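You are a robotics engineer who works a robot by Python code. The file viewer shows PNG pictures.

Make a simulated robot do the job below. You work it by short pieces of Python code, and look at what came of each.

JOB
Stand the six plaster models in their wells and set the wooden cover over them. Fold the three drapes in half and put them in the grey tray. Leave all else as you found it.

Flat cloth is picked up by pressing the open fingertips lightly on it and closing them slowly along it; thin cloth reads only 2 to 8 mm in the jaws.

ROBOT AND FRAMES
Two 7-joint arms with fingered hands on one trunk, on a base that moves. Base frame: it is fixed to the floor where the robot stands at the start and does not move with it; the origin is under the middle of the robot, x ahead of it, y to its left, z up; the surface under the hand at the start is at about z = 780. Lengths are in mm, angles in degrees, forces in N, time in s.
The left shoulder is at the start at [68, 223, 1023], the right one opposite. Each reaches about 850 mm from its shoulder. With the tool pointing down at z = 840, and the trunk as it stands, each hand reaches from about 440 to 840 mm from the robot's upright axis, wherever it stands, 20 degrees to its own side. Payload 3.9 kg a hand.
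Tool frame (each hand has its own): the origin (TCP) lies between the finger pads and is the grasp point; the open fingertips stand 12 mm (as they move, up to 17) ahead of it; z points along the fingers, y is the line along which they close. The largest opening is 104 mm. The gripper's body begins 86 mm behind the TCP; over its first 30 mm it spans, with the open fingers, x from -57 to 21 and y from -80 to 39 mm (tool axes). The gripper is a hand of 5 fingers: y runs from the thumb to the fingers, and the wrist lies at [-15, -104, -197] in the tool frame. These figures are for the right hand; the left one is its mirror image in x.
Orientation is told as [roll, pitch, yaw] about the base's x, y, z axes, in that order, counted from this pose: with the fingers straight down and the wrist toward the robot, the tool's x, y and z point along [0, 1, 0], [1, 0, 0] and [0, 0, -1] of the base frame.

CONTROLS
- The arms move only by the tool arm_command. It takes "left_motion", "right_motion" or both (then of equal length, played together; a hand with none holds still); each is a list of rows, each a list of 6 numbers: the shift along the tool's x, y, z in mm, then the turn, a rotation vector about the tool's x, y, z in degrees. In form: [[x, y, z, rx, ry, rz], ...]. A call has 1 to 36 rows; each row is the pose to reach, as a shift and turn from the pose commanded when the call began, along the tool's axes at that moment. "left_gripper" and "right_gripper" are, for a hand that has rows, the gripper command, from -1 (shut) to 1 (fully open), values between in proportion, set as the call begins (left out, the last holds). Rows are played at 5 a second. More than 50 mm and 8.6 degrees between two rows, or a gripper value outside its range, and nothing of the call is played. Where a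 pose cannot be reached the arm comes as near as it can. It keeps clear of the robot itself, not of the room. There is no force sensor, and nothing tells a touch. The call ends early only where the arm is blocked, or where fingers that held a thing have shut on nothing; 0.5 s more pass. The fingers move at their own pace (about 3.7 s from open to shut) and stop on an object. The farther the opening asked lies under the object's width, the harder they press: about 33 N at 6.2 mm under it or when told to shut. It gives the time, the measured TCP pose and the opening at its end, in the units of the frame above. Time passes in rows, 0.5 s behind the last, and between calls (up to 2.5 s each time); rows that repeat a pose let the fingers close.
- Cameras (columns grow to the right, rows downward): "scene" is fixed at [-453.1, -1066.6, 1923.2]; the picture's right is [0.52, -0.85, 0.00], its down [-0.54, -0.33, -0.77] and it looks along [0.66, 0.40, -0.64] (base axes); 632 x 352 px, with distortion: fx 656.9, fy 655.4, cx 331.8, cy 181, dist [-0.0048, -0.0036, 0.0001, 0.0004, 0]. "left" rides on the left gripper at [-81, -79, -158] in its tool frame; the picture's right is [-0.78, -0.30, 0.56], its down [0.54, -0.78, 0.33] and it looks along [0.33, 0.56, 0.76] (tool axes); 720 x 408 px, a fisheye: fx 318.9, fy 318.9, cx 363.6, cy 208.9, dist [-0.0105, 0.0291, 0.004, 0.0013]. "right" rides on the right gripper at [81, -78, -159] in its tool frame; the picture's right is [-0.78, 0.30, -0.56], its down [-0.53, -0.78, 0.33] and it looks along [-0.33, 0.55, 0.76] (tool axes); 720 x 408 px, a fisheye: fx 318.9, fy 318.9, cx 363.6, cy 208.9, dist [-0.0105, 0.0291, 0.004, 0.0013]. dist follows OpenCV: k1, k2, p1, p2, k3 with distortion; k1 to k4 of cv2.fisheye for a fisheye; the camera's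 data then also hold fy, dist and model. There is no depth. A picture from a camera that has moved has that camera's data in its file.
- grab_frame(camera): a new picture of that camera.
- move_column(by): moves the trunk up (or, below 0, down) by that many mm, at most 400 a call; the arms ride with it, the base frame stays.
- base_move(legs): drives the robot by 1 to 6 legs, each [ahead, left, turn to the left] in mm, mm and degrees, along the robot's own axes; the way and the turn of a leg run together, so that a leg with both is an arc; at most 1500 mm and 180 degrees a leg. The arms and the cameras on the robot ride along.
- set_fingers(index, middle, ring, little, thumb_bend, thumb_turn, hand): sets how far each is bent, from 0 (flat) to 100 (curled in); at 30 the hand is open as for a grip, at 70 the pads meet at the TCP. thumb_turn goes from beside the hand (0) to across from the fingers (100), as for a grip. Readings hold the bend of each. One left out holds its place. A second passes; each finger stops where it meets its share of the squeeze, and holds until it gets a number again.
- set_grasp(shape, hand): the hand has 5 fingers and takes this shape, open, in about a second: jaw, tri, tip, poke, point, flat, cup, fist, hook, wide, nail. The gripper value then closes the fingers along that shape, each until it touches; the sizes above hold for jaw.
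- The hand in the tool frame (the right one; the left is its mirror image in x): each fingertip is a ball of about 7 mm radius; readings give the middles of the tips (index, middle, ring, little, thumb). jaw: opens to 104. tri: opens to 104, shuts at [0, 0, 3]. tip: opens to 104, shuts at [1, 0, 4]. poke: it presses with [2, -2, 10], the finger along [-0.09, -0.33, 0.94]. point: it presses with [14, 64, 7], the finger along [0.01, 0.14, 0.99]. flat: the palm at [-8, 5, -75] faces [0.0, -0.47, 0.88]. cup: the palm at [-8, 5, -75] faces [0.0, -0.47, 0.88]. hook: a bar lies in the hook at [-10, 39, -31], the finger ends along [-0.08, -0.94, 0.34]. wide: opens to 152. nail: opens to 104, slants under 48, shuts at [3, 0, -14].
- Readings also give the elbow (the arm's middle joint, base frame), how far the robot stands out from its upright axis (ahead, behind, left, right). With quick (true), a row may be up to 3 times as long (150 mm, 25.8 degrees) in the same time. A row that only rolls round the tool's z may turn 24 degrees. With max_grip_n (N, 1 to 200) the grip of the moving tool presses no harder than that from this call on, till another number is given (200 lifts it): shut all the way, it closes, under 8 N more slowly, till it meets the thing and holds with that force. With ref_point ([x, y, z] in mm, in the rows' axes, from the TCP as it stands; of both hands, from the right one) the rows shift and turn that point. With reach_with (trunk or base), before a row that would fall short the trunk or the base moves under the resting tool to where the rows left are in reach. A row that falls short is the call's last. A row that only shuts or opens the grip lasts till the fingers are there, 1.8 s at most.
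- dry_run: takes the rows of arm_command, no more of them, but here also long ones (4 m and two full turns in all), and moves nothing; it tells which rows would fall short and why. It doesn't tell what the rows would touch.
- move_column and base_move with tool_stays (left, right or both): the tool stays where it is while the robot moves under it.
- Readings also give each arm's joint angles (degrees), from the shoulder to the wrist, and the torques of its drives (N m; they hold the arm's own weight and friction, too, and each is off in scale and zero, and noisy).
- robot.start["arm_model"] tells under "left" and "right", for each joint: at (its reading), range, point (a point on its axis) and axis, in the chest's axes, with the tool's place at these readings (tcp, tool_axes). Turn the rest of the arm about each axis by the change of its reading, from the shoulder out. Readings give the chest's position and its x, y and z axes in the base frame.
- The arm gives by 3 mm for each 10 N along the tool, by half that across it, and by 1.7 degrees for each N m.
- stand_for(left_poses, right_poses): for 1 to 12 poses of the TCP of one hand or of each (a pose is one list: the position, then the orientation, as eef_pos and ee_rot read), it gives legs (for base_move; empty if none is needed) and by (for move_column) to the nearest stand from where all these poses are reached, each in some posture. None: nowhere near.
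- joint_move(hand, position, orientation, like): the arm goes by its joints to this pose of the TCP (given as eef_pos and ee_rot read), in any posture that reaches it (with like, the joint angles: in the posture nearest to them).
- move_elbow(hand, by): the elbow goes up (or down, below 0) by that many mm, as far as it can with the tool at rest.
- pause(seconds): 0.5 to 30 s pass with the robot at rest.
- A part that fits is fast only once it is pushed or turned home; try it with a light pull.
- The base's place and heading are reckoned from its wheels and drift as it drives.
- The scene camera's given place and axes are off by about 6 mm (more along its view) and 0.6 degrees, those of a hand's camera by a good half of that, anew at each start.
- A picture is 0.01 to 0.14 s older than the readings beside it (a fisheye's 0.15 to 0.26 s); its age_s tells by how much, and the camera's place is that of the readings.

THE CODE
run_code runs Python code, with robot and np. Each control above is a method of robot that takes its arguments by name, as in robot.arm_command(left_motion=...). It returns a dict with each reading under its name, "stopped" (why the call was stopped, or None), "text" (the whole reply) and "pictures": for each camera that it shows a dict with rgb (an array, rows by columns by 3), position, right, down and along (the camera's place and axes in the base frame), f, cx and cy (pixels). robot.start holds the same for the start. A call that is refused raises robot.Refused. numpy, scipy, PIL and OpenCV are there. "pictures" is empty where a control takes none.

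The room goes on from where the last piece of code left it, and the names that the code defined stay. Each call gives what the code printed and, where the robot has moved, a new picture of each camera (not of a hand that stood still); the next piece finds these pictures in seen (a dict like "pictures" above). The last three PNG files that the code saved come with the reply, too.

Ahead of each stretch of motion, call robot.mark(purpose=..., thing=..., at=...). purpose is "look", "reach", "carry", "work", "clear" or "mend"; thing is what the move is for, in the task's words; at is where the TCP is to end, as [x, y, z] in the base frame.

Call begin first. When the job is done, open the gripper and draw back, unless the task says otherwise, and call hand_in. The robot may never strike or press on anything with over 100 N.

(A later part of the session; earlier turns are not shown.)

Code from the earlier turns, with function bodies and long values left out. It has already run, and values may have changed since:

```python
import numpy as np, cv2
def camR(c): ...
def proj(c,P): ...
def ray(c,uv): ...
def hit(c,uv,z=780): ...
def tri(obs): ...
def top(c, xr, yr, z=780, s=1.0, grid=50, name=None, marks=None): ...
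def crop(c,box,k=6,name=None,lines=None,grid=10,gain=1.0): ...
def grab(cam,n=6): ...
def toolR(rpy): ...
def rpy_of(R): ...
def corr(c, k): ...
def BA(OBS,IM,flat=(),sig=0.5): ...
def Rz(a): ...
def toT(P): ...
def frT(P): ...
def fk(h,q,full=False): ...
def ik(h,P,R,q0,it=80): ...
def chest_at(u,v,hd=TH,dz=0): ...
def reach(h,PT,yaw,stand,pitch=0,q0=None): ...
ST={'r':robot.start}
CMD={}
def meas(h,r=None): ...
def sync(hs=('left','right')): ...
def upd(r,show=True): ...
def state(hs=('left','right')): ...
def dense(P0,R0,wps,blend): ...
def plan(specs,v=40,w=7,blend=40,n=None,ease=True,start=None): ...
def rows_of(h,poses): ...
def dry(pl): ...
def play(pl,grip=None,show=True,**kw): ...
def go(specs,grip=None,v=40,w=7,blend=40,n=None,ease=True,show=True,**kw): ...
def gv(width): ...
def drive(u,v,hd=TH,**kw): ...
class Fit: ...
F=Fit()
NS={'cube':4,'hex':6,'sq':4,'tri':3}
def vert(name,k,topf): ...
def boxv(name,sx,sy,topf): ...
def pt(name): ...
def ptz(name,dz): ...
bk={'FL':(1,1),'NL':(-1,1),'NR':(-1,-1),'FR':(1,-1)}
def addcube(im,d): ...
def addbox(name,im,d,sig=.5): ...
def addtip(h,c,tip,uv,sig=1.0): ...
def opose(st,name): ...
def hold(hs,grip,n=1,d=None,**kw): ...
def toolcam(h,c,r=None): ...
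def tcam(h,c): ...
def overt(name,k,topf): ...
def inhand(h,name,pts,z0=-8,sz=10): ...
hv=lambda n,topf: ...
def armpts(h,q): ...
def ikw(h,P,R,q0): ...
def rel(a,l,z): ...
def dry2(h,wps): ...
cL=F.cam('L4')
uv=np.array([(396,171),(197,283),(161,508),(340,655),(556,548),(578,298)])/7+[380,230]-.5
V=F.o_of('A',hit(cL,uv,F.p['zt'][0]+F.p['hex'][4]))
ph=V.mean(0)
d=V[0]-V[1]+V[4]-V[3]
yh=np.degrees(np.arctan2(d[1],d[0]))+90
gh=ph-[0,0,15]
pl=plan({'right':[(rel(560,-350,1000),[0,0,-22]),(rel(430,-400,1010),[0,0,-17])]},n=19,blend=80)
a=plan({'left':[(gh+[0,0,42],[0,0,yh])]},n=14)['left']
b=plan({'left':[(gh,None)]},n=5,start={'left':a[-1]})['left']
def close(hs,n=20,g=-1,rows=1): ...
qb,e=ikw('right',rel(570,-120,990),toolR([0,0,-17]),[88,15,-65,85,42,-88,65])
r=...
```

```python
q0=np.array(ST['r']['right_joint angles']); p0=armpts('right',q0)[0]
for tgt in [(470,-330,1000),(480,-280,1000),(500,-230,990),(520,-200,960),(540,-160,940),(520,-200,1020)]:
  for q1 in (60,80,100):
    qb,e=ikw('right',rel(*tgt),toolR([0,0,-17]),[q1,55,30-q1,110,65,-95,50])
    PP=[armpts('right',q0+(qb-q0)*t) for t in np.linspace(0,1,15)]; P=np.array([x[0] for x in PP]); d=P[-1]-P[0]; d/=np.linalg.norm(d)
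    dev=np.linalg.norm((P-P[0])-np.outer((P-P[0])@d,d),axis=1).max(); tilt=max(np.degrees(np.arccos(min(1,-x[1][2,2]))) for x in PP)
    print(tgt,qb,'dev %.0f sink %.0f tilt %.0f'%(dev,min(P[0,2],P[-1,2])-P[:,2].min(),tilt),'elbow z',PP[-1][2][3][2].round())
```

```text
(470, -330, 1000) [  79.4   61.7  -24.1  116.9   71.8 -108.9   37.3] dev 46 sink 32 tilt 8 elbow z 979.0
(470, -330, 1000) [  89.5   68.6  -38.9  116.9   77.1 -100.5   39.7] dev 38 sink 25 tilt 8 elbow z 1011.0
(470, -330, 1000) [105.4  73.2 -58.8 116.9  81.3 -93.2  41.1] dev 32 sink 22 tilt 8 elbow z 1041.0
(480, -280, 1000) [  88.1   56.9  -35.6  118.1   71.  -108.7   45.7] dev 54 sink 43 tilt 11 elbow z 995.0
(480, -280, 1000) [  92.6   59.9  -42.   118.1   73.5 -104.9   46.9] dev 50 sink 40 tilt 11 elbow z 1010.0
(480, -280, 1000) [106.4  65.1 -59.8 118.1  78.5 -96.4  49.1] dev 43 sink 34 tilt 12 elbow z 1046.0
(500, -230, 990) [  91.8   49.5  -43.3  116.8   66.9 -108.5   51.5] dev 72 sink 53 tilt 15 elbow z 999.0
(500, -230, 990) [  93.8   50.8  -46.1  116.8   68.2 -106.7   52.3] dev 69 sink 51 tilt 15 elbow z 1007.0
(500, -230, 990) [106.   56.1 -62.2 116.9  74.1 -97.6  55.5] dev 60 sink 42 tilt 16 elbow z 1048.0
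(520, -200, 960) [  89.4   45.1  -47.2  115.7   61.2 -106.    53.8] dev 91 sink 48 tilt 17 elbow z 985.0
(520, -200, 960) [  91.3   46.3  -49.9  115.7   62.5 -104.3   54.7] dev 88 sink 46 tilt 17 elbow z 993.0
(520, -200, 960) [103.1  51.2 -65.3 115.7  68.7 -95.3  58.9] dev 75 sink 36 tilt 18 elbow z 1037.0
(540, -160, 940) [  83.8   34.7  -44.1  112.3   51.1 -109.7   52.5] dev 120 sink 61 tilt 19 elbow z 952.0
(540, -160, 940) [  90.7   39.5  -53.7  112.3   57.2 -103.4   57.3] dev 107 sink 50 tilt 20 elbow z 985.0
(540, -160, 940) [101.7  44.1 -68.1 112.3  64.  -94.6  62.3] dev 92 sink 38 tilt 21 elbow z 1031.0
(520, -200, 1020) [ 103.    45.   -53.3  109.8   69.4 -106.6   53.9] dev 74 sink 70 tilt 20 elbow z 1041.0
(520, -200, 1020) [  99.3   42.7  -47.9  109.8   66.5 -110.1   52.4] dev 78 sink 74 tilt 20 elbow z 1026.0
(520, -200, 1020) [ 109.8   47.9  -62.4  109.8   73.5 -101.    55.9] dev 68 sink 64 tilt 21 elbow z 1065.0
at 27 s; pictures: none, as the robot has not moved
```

```python
T_=rel(505,-225,970); qb,e=ikw('right',T_,toolR([0,0,-17]),[100,55,-65,115,70,-95,55]); print(qb,e)
try:
    r=upd(robot.joint_move(hand='right',position=T_.round(1).tolist(),orientation=[0,0,-17],like=qb.round(1).tolist())); sync(['right'])
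    if r['right_width']>30 and not r['stopped']:
        r=drive(172,400); print(r['stands out'])
except robot.Refused as ex: print('refused',ex)
```

```text
[102.9  55.8 -62.4 117.8  71.3 -96.1  56.4] 0.007619867895538639
left [790.6, -17.1, 950.8] [0.0, 0.3, -16.8] w 42.2 q [113.2, 35.2, -85.2, 82.1, 70.7, -77.4, 48.2]
right [525.8, -356.7, 970.2] [0.1, 0.1, -17.0] w 38.8 q [-28.7, 125.4, 58.1, 118.0, 86.3, -67.6, 62.4]
t 33.0 base [108.1, 5.5, -16.9] chest [139.7, -2.4, 1032.2]
left [964.9, 317.4, 950.5] [0.0, 0.3, -16.7] w 41.8 q [113.2, 35.2, -85.2, 82.1, 70.7, -77.4, 48.2]
right [700.7, -22.8, 970.1] [0.1, 0.1, -16.9] w 38.0 q [-28.8, 125.4, 58.1, 118.0, 86.3, -67.6, 62.4]
t 35.8 base [281.8, 338.6, -16.5] chest [313.9, 330.9, 1032.2]
base in table frame [170.5 406.2   0. ]
[720.0, 430.0, 470.0, 560.0]
at 36 s; pictures: scene, right, left
```

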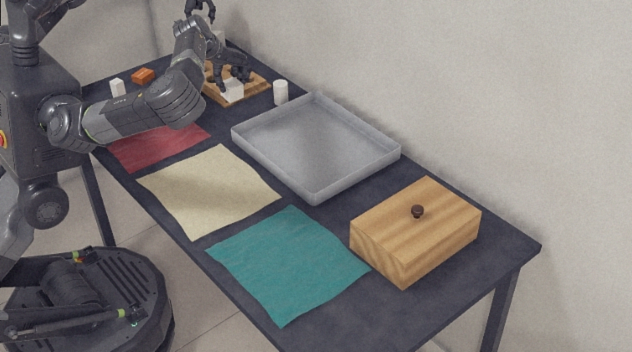

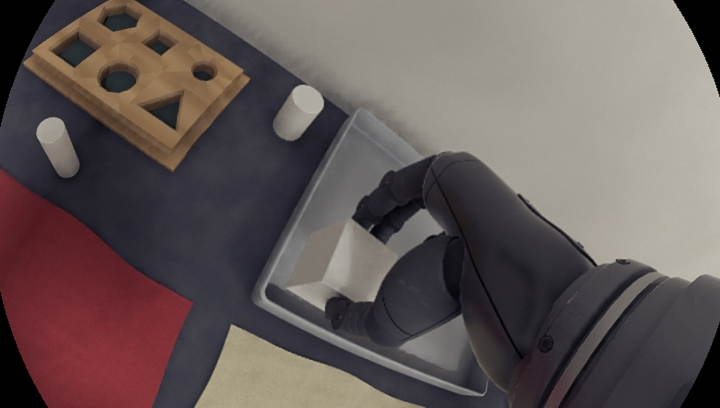

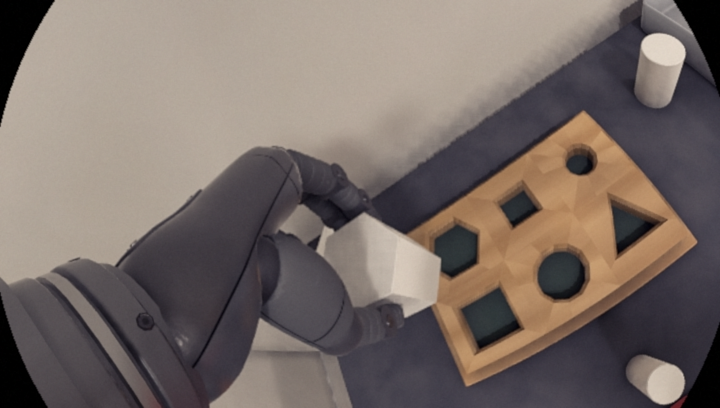

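```python
F.add_stand('B',ST['r']['robot x, y, heading'],(8,8,.7))
L6=grab('left',5); R6=grab('right',5); S6=grab('scene',6)
crop(L6,(400,90,720,400),6,'a.png',grid=10,gain=1.2)
crop(R6,(10,0,340,190),6,'b.png',grid=10,gain=1.3)
for mid in [(380,-400,900),(450,-500,900),(350,-500,1000),(420,-350,880),(300,-450,950),(450,-420,1100)]:
    print(mid,dry2('right',[(rel(*mid),[0,0,-17]),(rel(490,-200,mid[2]),[0,0,-17]),(rel(600,100,930),[0,0,-17])]).split('\n')[0][:150])
```

```text
(380, -400, 900) right hand would fall short: row 3 (row 3: joint 2 at its end (1 is at the shoulder); short by 194.0 mm and 0.0 degrees; another posture of the arm re
(450, -500, 900) right hand would fall short: row 3 (row 3: joint 2 at its end (1 is at the shoulder); short by 194.0 mm and 0.0 degrees; another posture of the arm re
(350, -500, 1000) right hand would fall short: row 3 (row 3: joint 2 at its end (1 is at the shoulder); short by 203.0 mm and 0.0 degrees; another posture of the arm re
(420, -350, 880) right hand would fall short: row 3 (row 3: joint 1, 2 at its end (1 is at the shoulder); short by 194.0 mm and 0.0 degrees; another posture of the arm
(300, -450, 950) right hand would fall short: row 3 (row 3: joint 2 at its end (1 is at the shoulder); short by 195.0 mm and 0.0 degrees; another posture of the arm re
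(450, -420, 1100) right hand would fall short: row 3 (row 3: joint 2 at its end (1 is at the shoulder); short by 238.0 mm and 0.0 degrees; another posture of the arm re
at 36 s; pictures: scene, a.png, b.png
```

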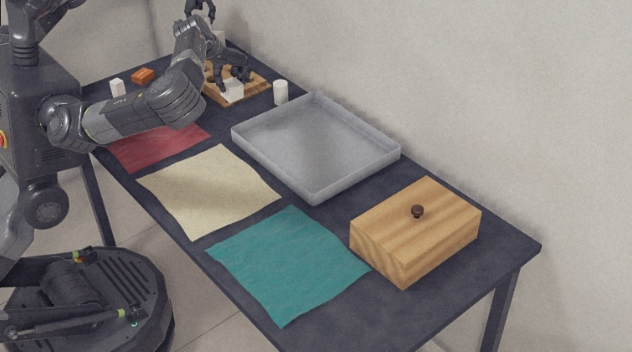

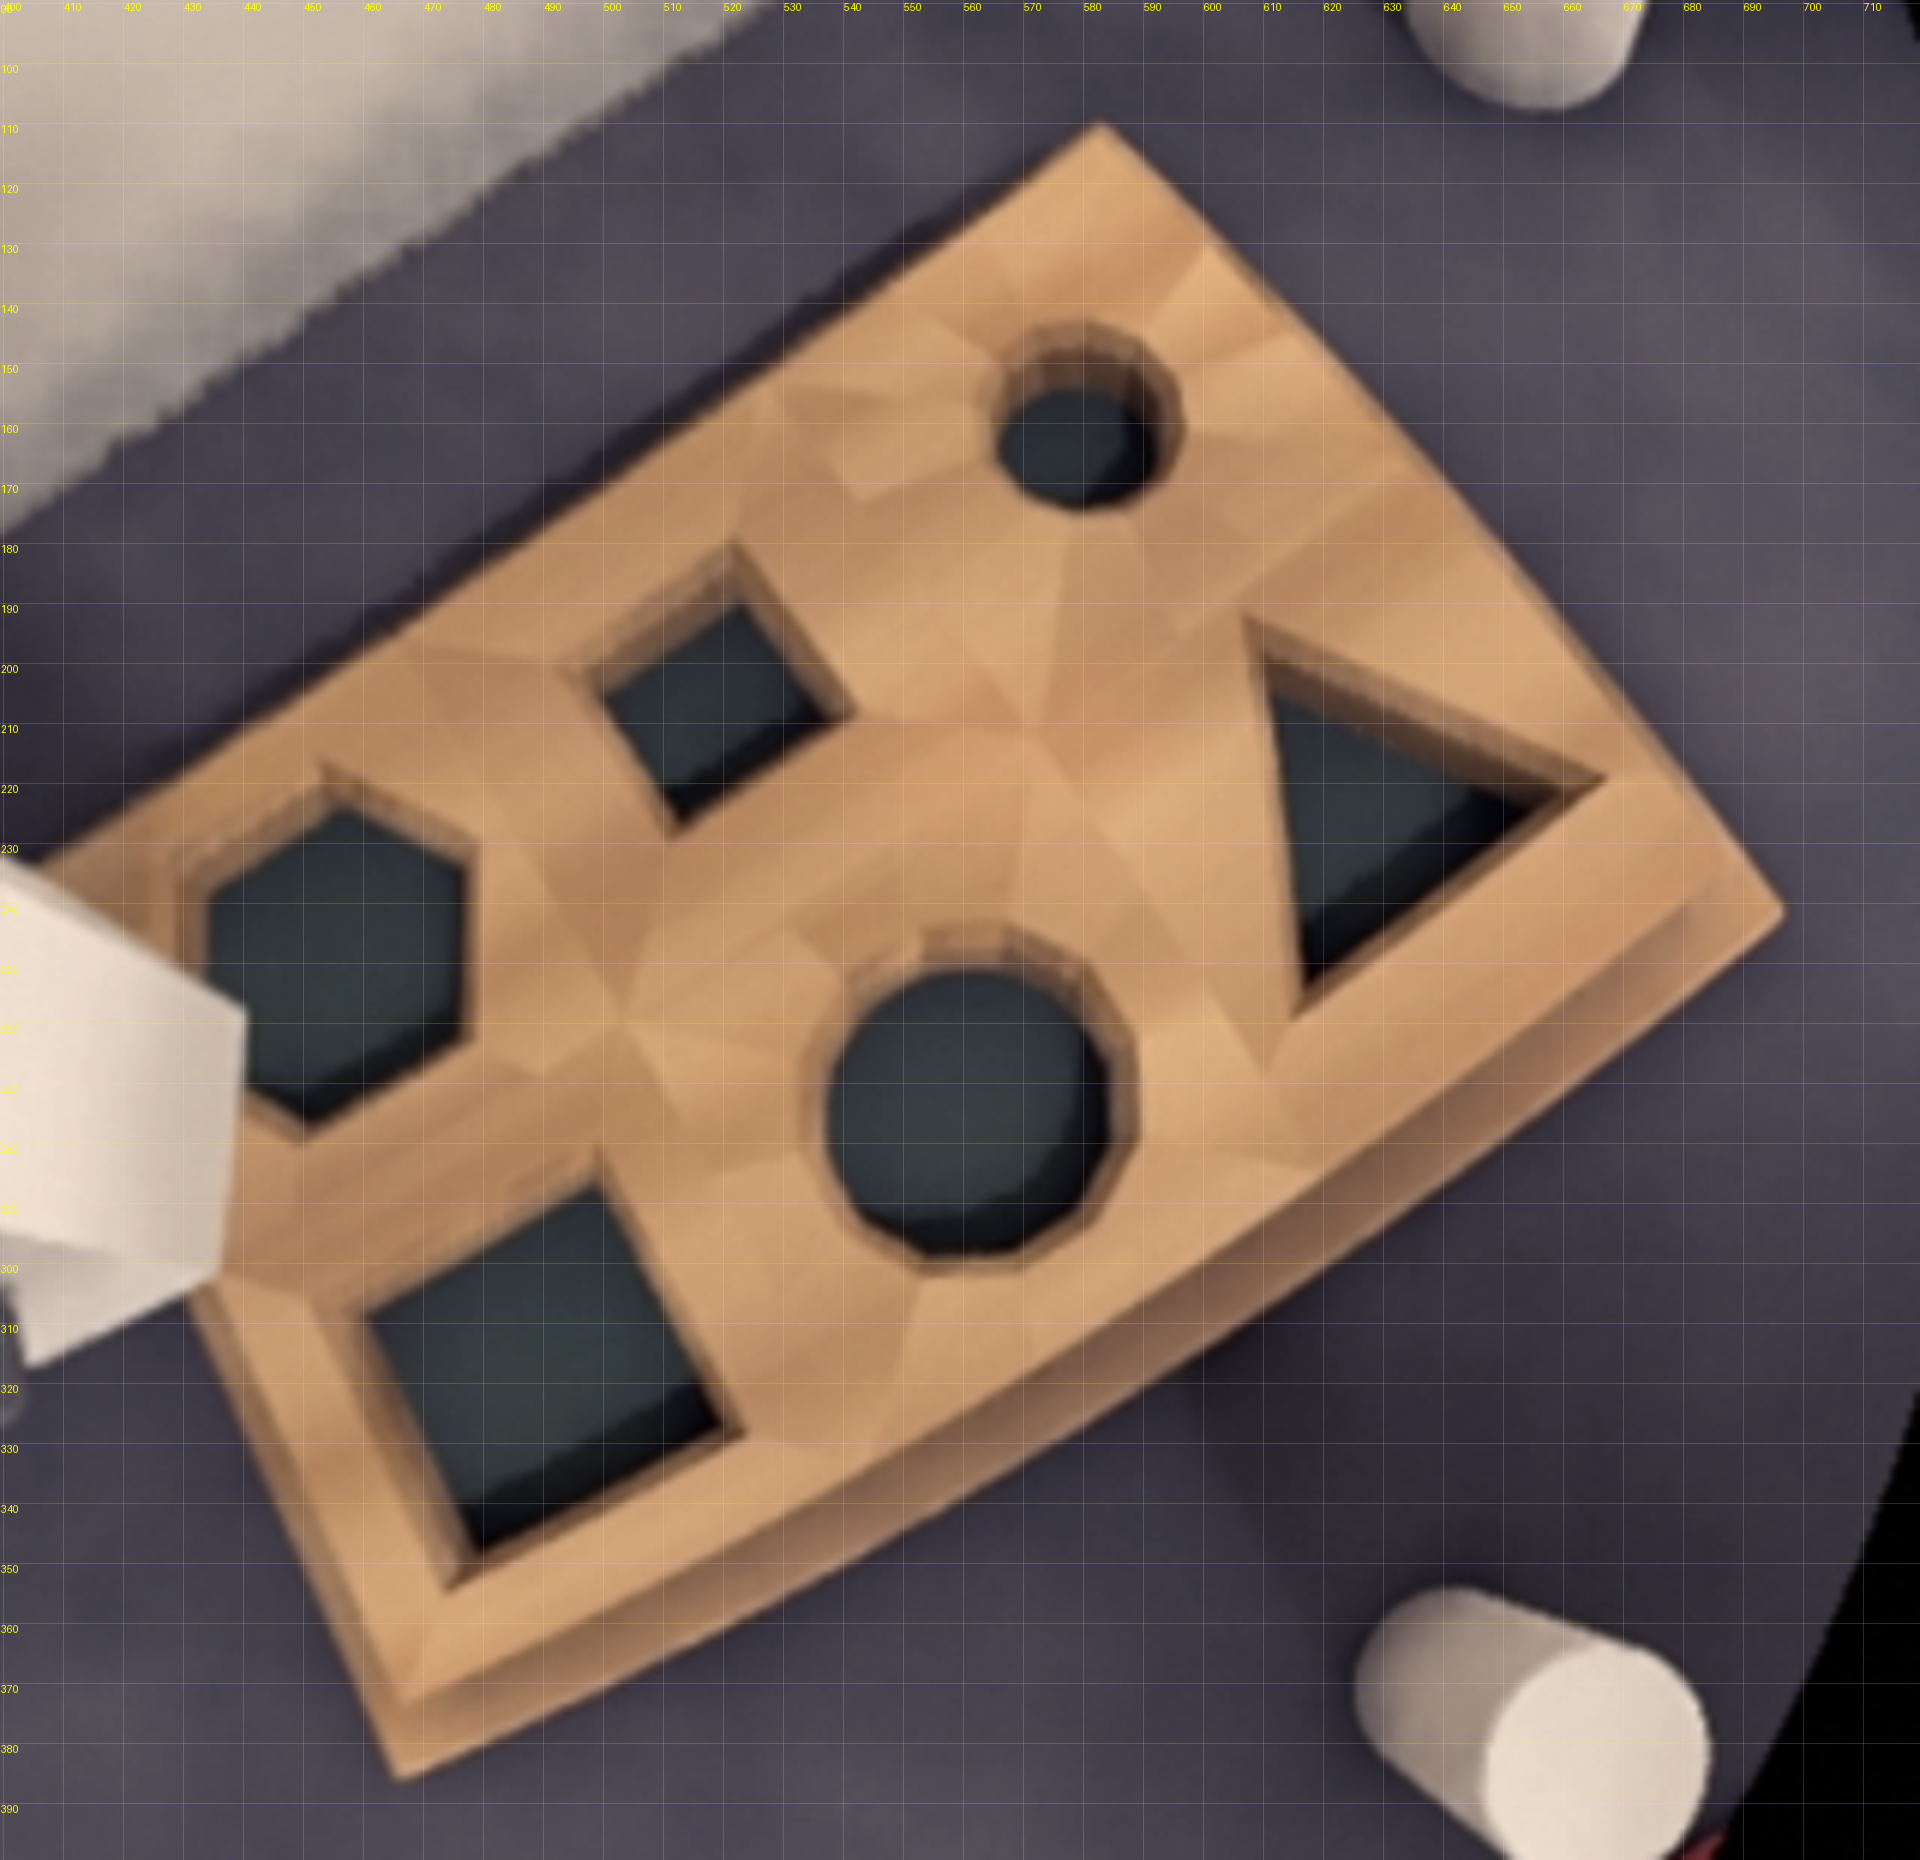

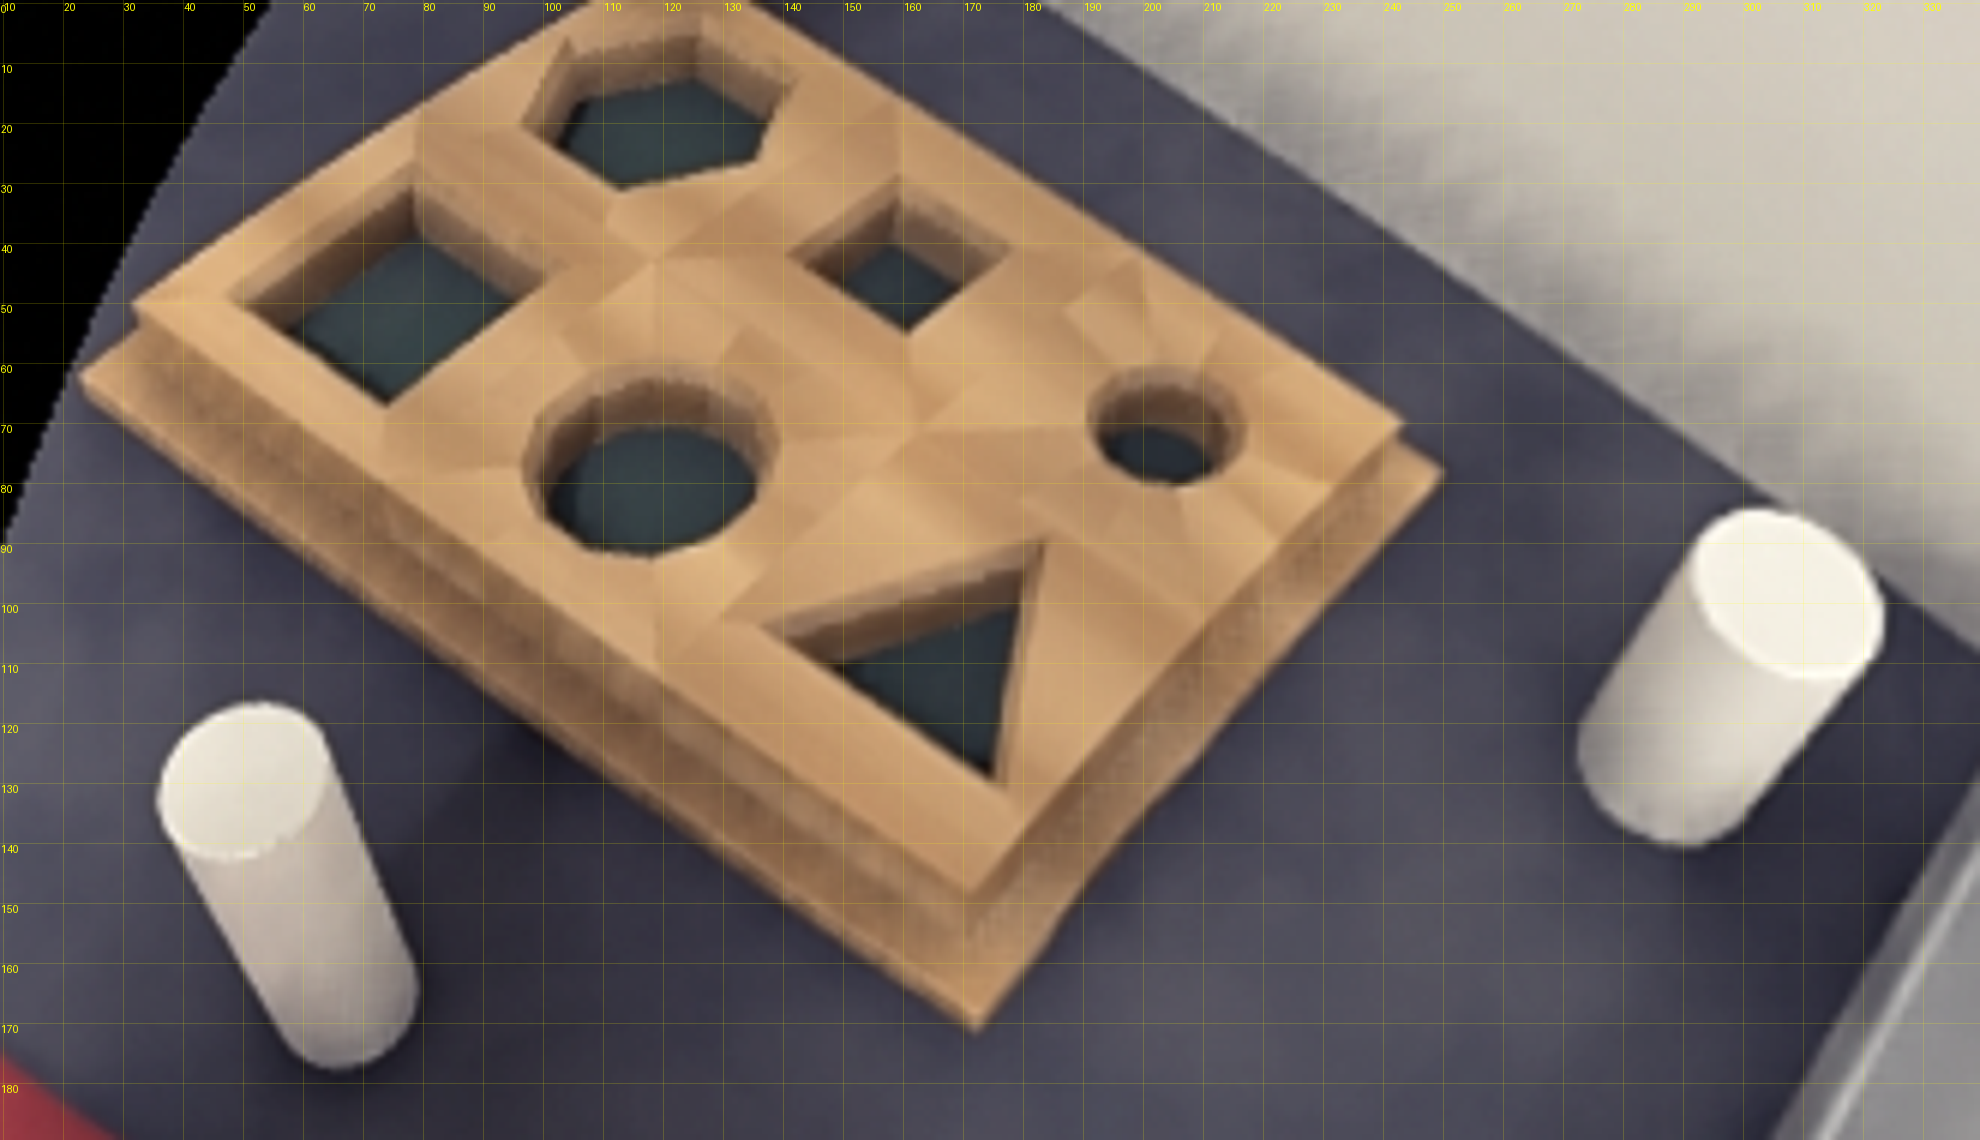

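```python
import time
F.add_im('L6','left',L6,'B'); F.add_im('R6','right',R6,'B')
F.par('board',[932,212,-15.5,160,240,30]); F.par('plinth',[180,260,8]); F.par('floor',[10],[5]); 
WG={'cube':(-40,80),'cyl':(-40,0),'tri':(-40,-80),'hex':(40,80),'sq':(40,0),'scyl':(40,-80)}
W0={'cube':49,'hex':56,'sq':34,'tri':32,'cyl':48,'scyl':30}
for n,g in WG.items():
    F.par('w'+n,g,[2,2])
    if n in NS: F.par('ww'+n,[W0[n]+5,W0[n]],[6,6])
def bpt(p,loc,z): x,y,a=p['board'][:3]; return np.array([x,y,p['zt'][0]+z])+Rz(a)@[loc[0],loc[1],0]
def plv(k,topf): return lambda p:bpt(p,np.array(bk[k])*p['plinth'][:2]/2,p['plinth'][2]*topf)
def wv(n,k,rim):
    def f(p):
        N=NS[n]; r=p['ww'+n][0 if rim else 1]/2/np.cos(np.pi/N); t=np.radians((180/N if N!=3 else 0)+360*k/N)
        return bpt(p,p['w'+n]+r*np.array([np.cos(t),np.sin(t)]),p['board'][5] if rim else p['floor'][0])
    return f
def wc(n): return lambda p:bpt(p,p['w'+n],p['board'][5])
def addw(im,n,rim,d,sig=.6):
    for k,uv in d.items(): F.add(im,wv(n,k,rim),uv,sig,tag='w%s%d%s'%(n,k,'r' if rim else 'f'))
F.par('scyl',[781,240,26,75]); F.par('cyl',[932,-14,45,70])
def ctop(n): return lambda p:np.array([p[n][0],p[n][1],p['zt'][0]+p[n][3]])
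addbox('board','L6',dict(TFR=(583.2,109.3),TNL=(466.5,373.8)))
F.add('L6',plv('NL',1),(465.8,386.7),tag='pl'); F.add('L6',plv('NR',1),(697.3,241.3),tag='pl')
addw('L6','cube',1,{1:(473,355.3),2:(524.2,328.8),3:(499.5,280)}); addw('L6','cube',0,{0:(460.5,308.8),3:(499,286.5)})
addw('L6','hex',1,{5:(452.8,216.2),4:(480,229.5),3:(478.7,263.3),2:(449.2,280.7)}); addw('L6','hex',0,{5:(456.7,223.7),0:(434.3,239.5),4:(477.3,234.2)})
addw('L6','sq',1,{3:(522,179.2),2:(542.7,208.2),1:(511.7,229.5),0:(492,200.3)}); addw('L6','sq',0,{3:(522.5,190),0:(499.8,205.8)})
addw('L6','tri',1,{0:(606.2,191.5),2:(667.8,218.8),1:(614.7,260)}); addw('L6','tri',0,{0:(610.8,203.7)})
F.add('L6',wc('scyl'),(579.8,159.2),tag='wscyl'); F.add('L6',wc('cyl'),(561,272.7),tag='wcyl'); F.add('L6',ctop('scyl'),(665.7,383.7),tag='scyl'); F.add('L6',ctop('cyl'),(662,49.5),1,tag='cyl')
addbox('board','R6',dict(TNL=(31.2,50),TFR=(243.8,70.3),TNR=(171.7,148.7)))
for k,uv in dict(NL=(22.5,62.2),FR=(250.5,78),NR=(172.2,170)).items(): F.add('R6',plv(k,1),uv,tag='pl')
addw('R6','cube',1,{1:(47.2,49),2:(73.8,67.3),3:(103.7,43.7),0:(78.5,26.2)}); addw('R6','cube',0,{0:(78.2,39.2)})
addw('R6','hex',1,{2:(96,20.3),3:(112.8,31.7),4:(135.7,26.2),5:(142.8,12.5),1:(104.2,5.5)}); addw('R6','hex',0,{0:(125,13.2),1:(106.2,16.3)})
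addw('R6','sq',1,{1:(140.3,42),2:(160.8,55.3),3:(179,40.8),0:(159.3,28.3)}); addw('R6','sq',0,{0:(158.3,40.2)})
addw('R6','tri',1,{1:(135.3,103.8),0:(184,89),2:(177.2,131.2)}); addw('R6','tri',0,{0:(179,99.8)})
F.add('R6',wc('cyl'),(118,76.2),tag='wcyl'); F.add('R6',wc('scyl'),(203.8,70.3),tag='wscyl'); F.add('R6',ctop('scyl'),(49.8,129.5),tag='scyl'); F.add('R6',ctop('cyl'),(307.7,98.5),tag='cyl')
addbox('board','S0',dict(TNL=(182.4,68.4),TFL=(222.8,51.8),TFR=(266.4,79.8),TNR=(225.2,97.6)))
F.add('S0',plv('NL',1),(178.3,73),tag='pl'); F.add('S0',plv('FR',1),(271.3,84.9),tag='pl'); F.add('S0',plv('NR',0),(224.1,107.7),tag='pl')
F.add('S0',ctop('scyl'),(184,80.9),tag='scyl'); F.add('S0',ctop('cyl'),(279.9,82.5),tag='cyl'); F.add('L0',ctop('cyl'),(321.7,81),tag='cyl')
addbox('board','L2',dict(TNL=(529.9,72.8))); F.add('L2',plv('NL',1),(522.8,93.1),tag='pl'); F.add('L2',plv('NL',0),(523.8,97.1),tag='pl')
addw('L2','cube',1,{2:(589.2,56.9),3:(580.5,24.5)}); addw('L2','cube',0,{3:(578.4,37.6)}); F.add('L2',ctop('scyl'),(701.9,93.6),tag='scyl')
F.add('R6',pt('redFR'),(192,301.5),1,tag='redFR'); F.add('R6',pt('yelFL'),(230.5,323.5),1,tag='yelFL')
F.prior['scyl']=(F.p['scyl'].copy(),np.array([50,50,1,20])); F.prior['cyl']=(F.p['cyl'].copy(),np.array([50,50,1,20]))
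t=time.time(); F.solve(); print(time.time()-t)
F.show('calleft','calright','zt','stA','stB','board','plinth','floor','cyl','scyl',*['w'+n for n in WG],*['ww'+n for n in NS],'imL6','imR6')
TC={'right':toolcam('right',R6),'left':toolcam('left',L6)}
crop(L6,(300,190,460,340),8,'a.png',grid=10,gain=1.3)
```

```text
S0 n 35 rms 0.23 []
L0 n 11 rms 0.18 []
R0 n 15 rms 0.24 []
R2 n 7 rms 0.21 []
R1 n 12 rms 0.22 []
L1 n 10 rms 0.22 []
L2 n 20 rms 0.31 [('sq', [-1.1, -0.0])]
R3 n 6 rms 0.43 [('cubeBFL', [0.3, -1.1])]
L3 n 8 rms 0.25 []
L6 n 30 rms 0.59 [('boardTFR', [-0.4, 1.9]), ('whex4f', [1.9, 1.9]), ('wtri0f', [-1.5, 0.1])]
R6 n 33 rms 0.37 []
5.977717638015747
calleft [0.07, -0.17, -0.04, -1.55, 0.82, 4.5] +- [0.11, 0.14, 0.09, 0.72, 0.65, 1.4]
calright [-0.18, 0.0, 0.17, 4.16, -0.08, -2.45] +- [0.12, 0.1, 0.09, 0.64, 0.63, 1.25]
zt [779.86] +- [1.33]
stA [-0.31, 0.58, 0.14] +- [0.94, 1.12, 0.1]
stB [-1.87, -3.42, -0.07] +- [1.44, 2.04, 0.18]
board [934.38, 214.8, -15.66, 160.55, 241.18, 25.93] +- [1.71, 1.32, 0.19, 0.8, 0.78, 0.71]
plinth [184.35, 263.97, 7.16] +- [0.88, 0.83, 0.8]
floor [9.86] +- [1.01]
cyl [933.39, -12.37, 45.0, 68.49] +- [1.82, 1.27, 1.0, 1.1]
scyl [775.78, 234.93, 26.0, 74.64] +- [1.58, 1.15, 1.0, 0.81]
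wcube [-40.35, 80.15] +- [0.46, 0.39]
wcyl [-40.52, 0.06] +- [0.56, 0.53]
wtri [-40.08, -79.87] +- [0.43, 0.41]
whex [39.52, 79.99] +- [0.49, 0.42]
wsq [39.8, 0.26] +- [0.45, 0.37]
wscyl [39.42, -79.82] +- [0.56, 0.54]
wwcube [52.72, 45.28] +- [0.47, 0.75]
wwhex [58.7, 50.75] +- [0.55, 1.22]
wwsq [37.72, 30.0] +- [0.4, 0.8]
wwtri [37.2, 29.24] +- [0.31, 0.77]
imL6 [0.01, -0.01, -0.01, -0.01, 0.12, 0.08] +- [0.06, 0.06, 0.06, 0.46, 0.46, 0.45]
imR6 [-0.02, 0.0, -0.01, 0.16, -0.01, -0.01] +- [0.06, 0.05, 0.06, 0.49, 0.45, 0.46]
at 36 s; pictures: a.png
```

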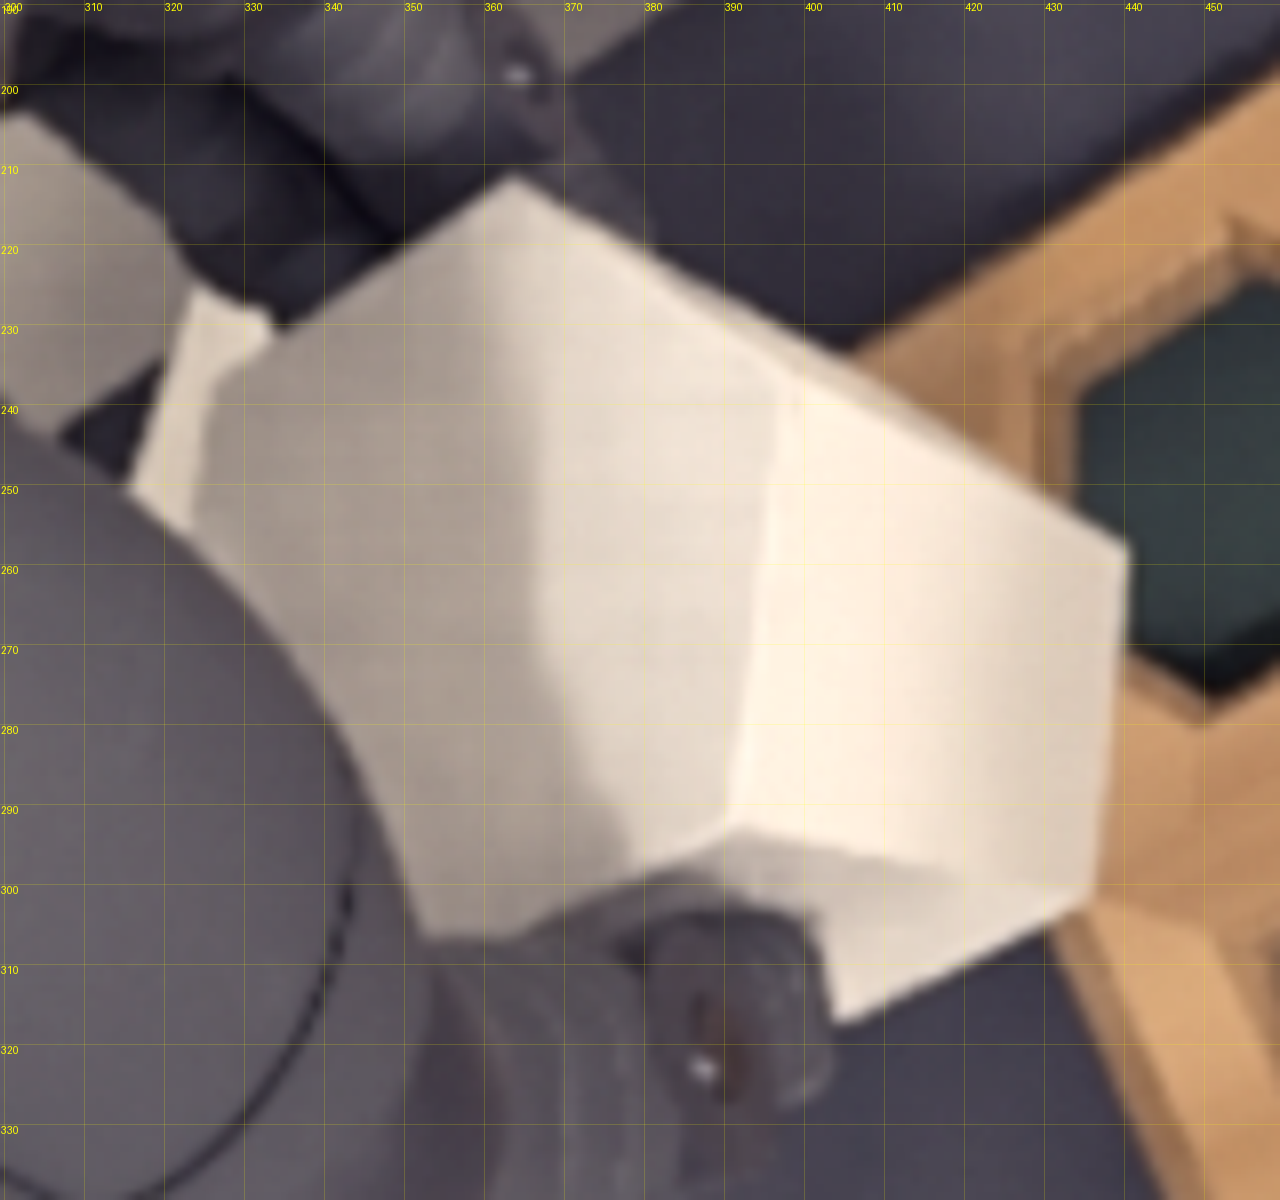

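```python
HH=inhand('left','hex',[(5,1,(363.6,211)),(0,1,(326.3,237.4)),(4,1,(396.8,237.6)),(3,1,(391.4,293)),(4,0,(440.9,257.8)),(3,0,(436,302.4))],z0=-15)
def well(st,n):
    return F.o_of(st,wc(n)(F.p)), F.p['board'][2]-F.p['st'+st][2]
def tool_for(H,hgt,bottom,yaw):
    Ro,to=H; R=Rz(yaw)@Ro.T
    return np.array(bottom)+[0,0,hgt]-R@to,R
wp,wy=well('B','hex'); print(wp,wy)
P,R=tool_for(HH,F.p['hex'][4],wp+[0,0,12],wy); print(P,rpy_of(R))
robot.mark(purpose='carry',thing='hexagonal prism into its well',at=(P-[0,0,28]).round().tolist())
r=go({'left':[(P+[0,0,40],R),(P,R)],'right':[(rel(420,-410,980),[0,0,-17])]},v=26,blend=25)
L7=grab('left',5)
```

```text
hex top centre in tool [  0.8  -0.4 -14.3] rot (about fwd,left,up) [-2.   0.5 -1.8] sd [0.3 0.3 0.6 0.2 0.2 0.3] bottom [-1.3 -1.  44.2] res [-0.6  1.2  0.  -0.3  1.3 -0.9 -0.9  0.3  0.1  0.3  0.1 -0.5]
[996.  285.4 805.8] -15.59078318891691
[996.5 285.  862.1] [  2.   -0.6 -13.8]
left [996.1, 284.5, 862.1] [2.0, -0.7, -13.9] w 41.8 q [105.7, 28.2, -90.1, 74.4, 62.0, -69.9, 53.4]
right [568.3, -173.5, 979.5] [0.1, 0.1, -16.9] w 38.0 q [-11.4, 88.9, 55.7, 119.5, 87.3, -86.5, 28.9]
t 39.0 base [281.9, 338.7, -16.5] chest [313.2, 329.9, 1031.8]
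left err [-0.4 -0.5  0. ] rows 10
right err [ 0.2  0.3 -0.5] rows 10
at 39 s; pictures: scene, right, left
```

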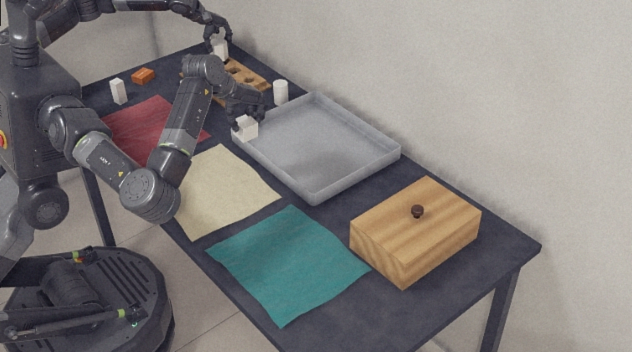

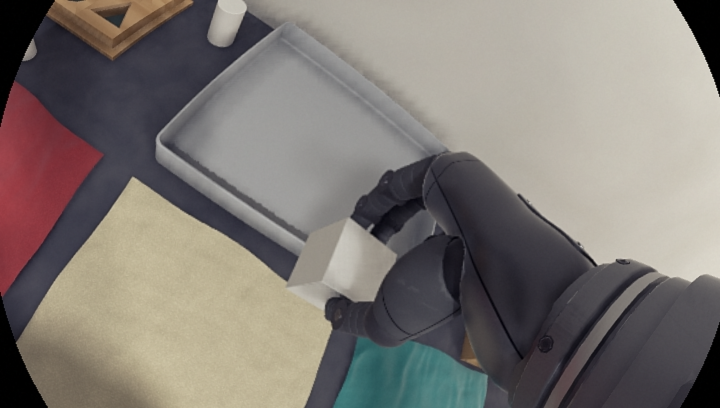

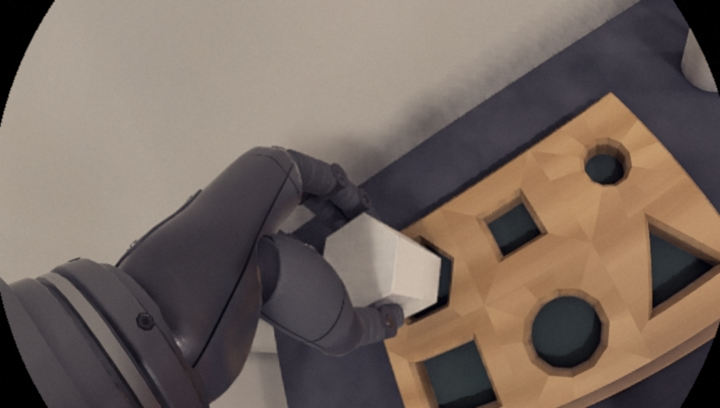

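```python
F.add_im('L7','left',L7,'B')
def well_lines(p=None):
    p=p or F.p; Ls=[]
    for n in NS: Ls.append([wv(n,k%NS[n],1)(p) for k in range(NS[n]+1)])
    for n,r in (('cyl',26.5),('scyl',17)): Ls.append([bpt(p,p['w'+n]+r*np.array([np.cos(t),np.sin(t)]),p['board'][5]) for t in np.linspace(0,2*np.pi,25)])
    c=[boxv('board',*bk[k],1)(p) for k in ('FL','NL','NR','FR','FL')]
    Ls.append(np.concatenate([np.linspace(c[i],c[i+1],20) for i in range(4)]))
    return Ls
def held_pts(h,name,H,st,topf=0):
    P,R=meas(h); Ro,to=H
    if name in NS: V=np.array([overt(name,k%NS[name],topf) for k in range(NS[name]+1)])
    else: V=np.array([[F.p[name][2]/2*np.cos(t),F.p[name][2]/2*np.sin(t),0 if topf else -F.p[name][3]] for t in np.linspace(0,2*np.pi,25)])
    return F.w_of(st,(V@Ro.T+to)@R.T+P)
B=held_pts('left','hex',HH,'B'); Bd=B.copy(); Bd[:,2]=F.p['zt'][0]+F.p['board'][5]
crop(F.cam('L7'),(370,170,630,408),7,'a.png',lines=well_lines()+[B,Bd],grid=0,gain=1.2)
crop(F.cam('L7'),(370,170,630,408),7,'b.png',grid=10,gain=1.2)
print(dry2('right',[(rel(490,-200,960),[0,0,-17]),(rel(600,100,930),[0,0,-17])]).split('\n')[0][:150])
```

```text
right hand would fall short: row 2 (row 2: the arm would meet the other arm; short by 4.0 mm and 0.0 degrees; the last pose is in reach with the trunk
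at 39 s; pictures: scene, a.png, b.png
```

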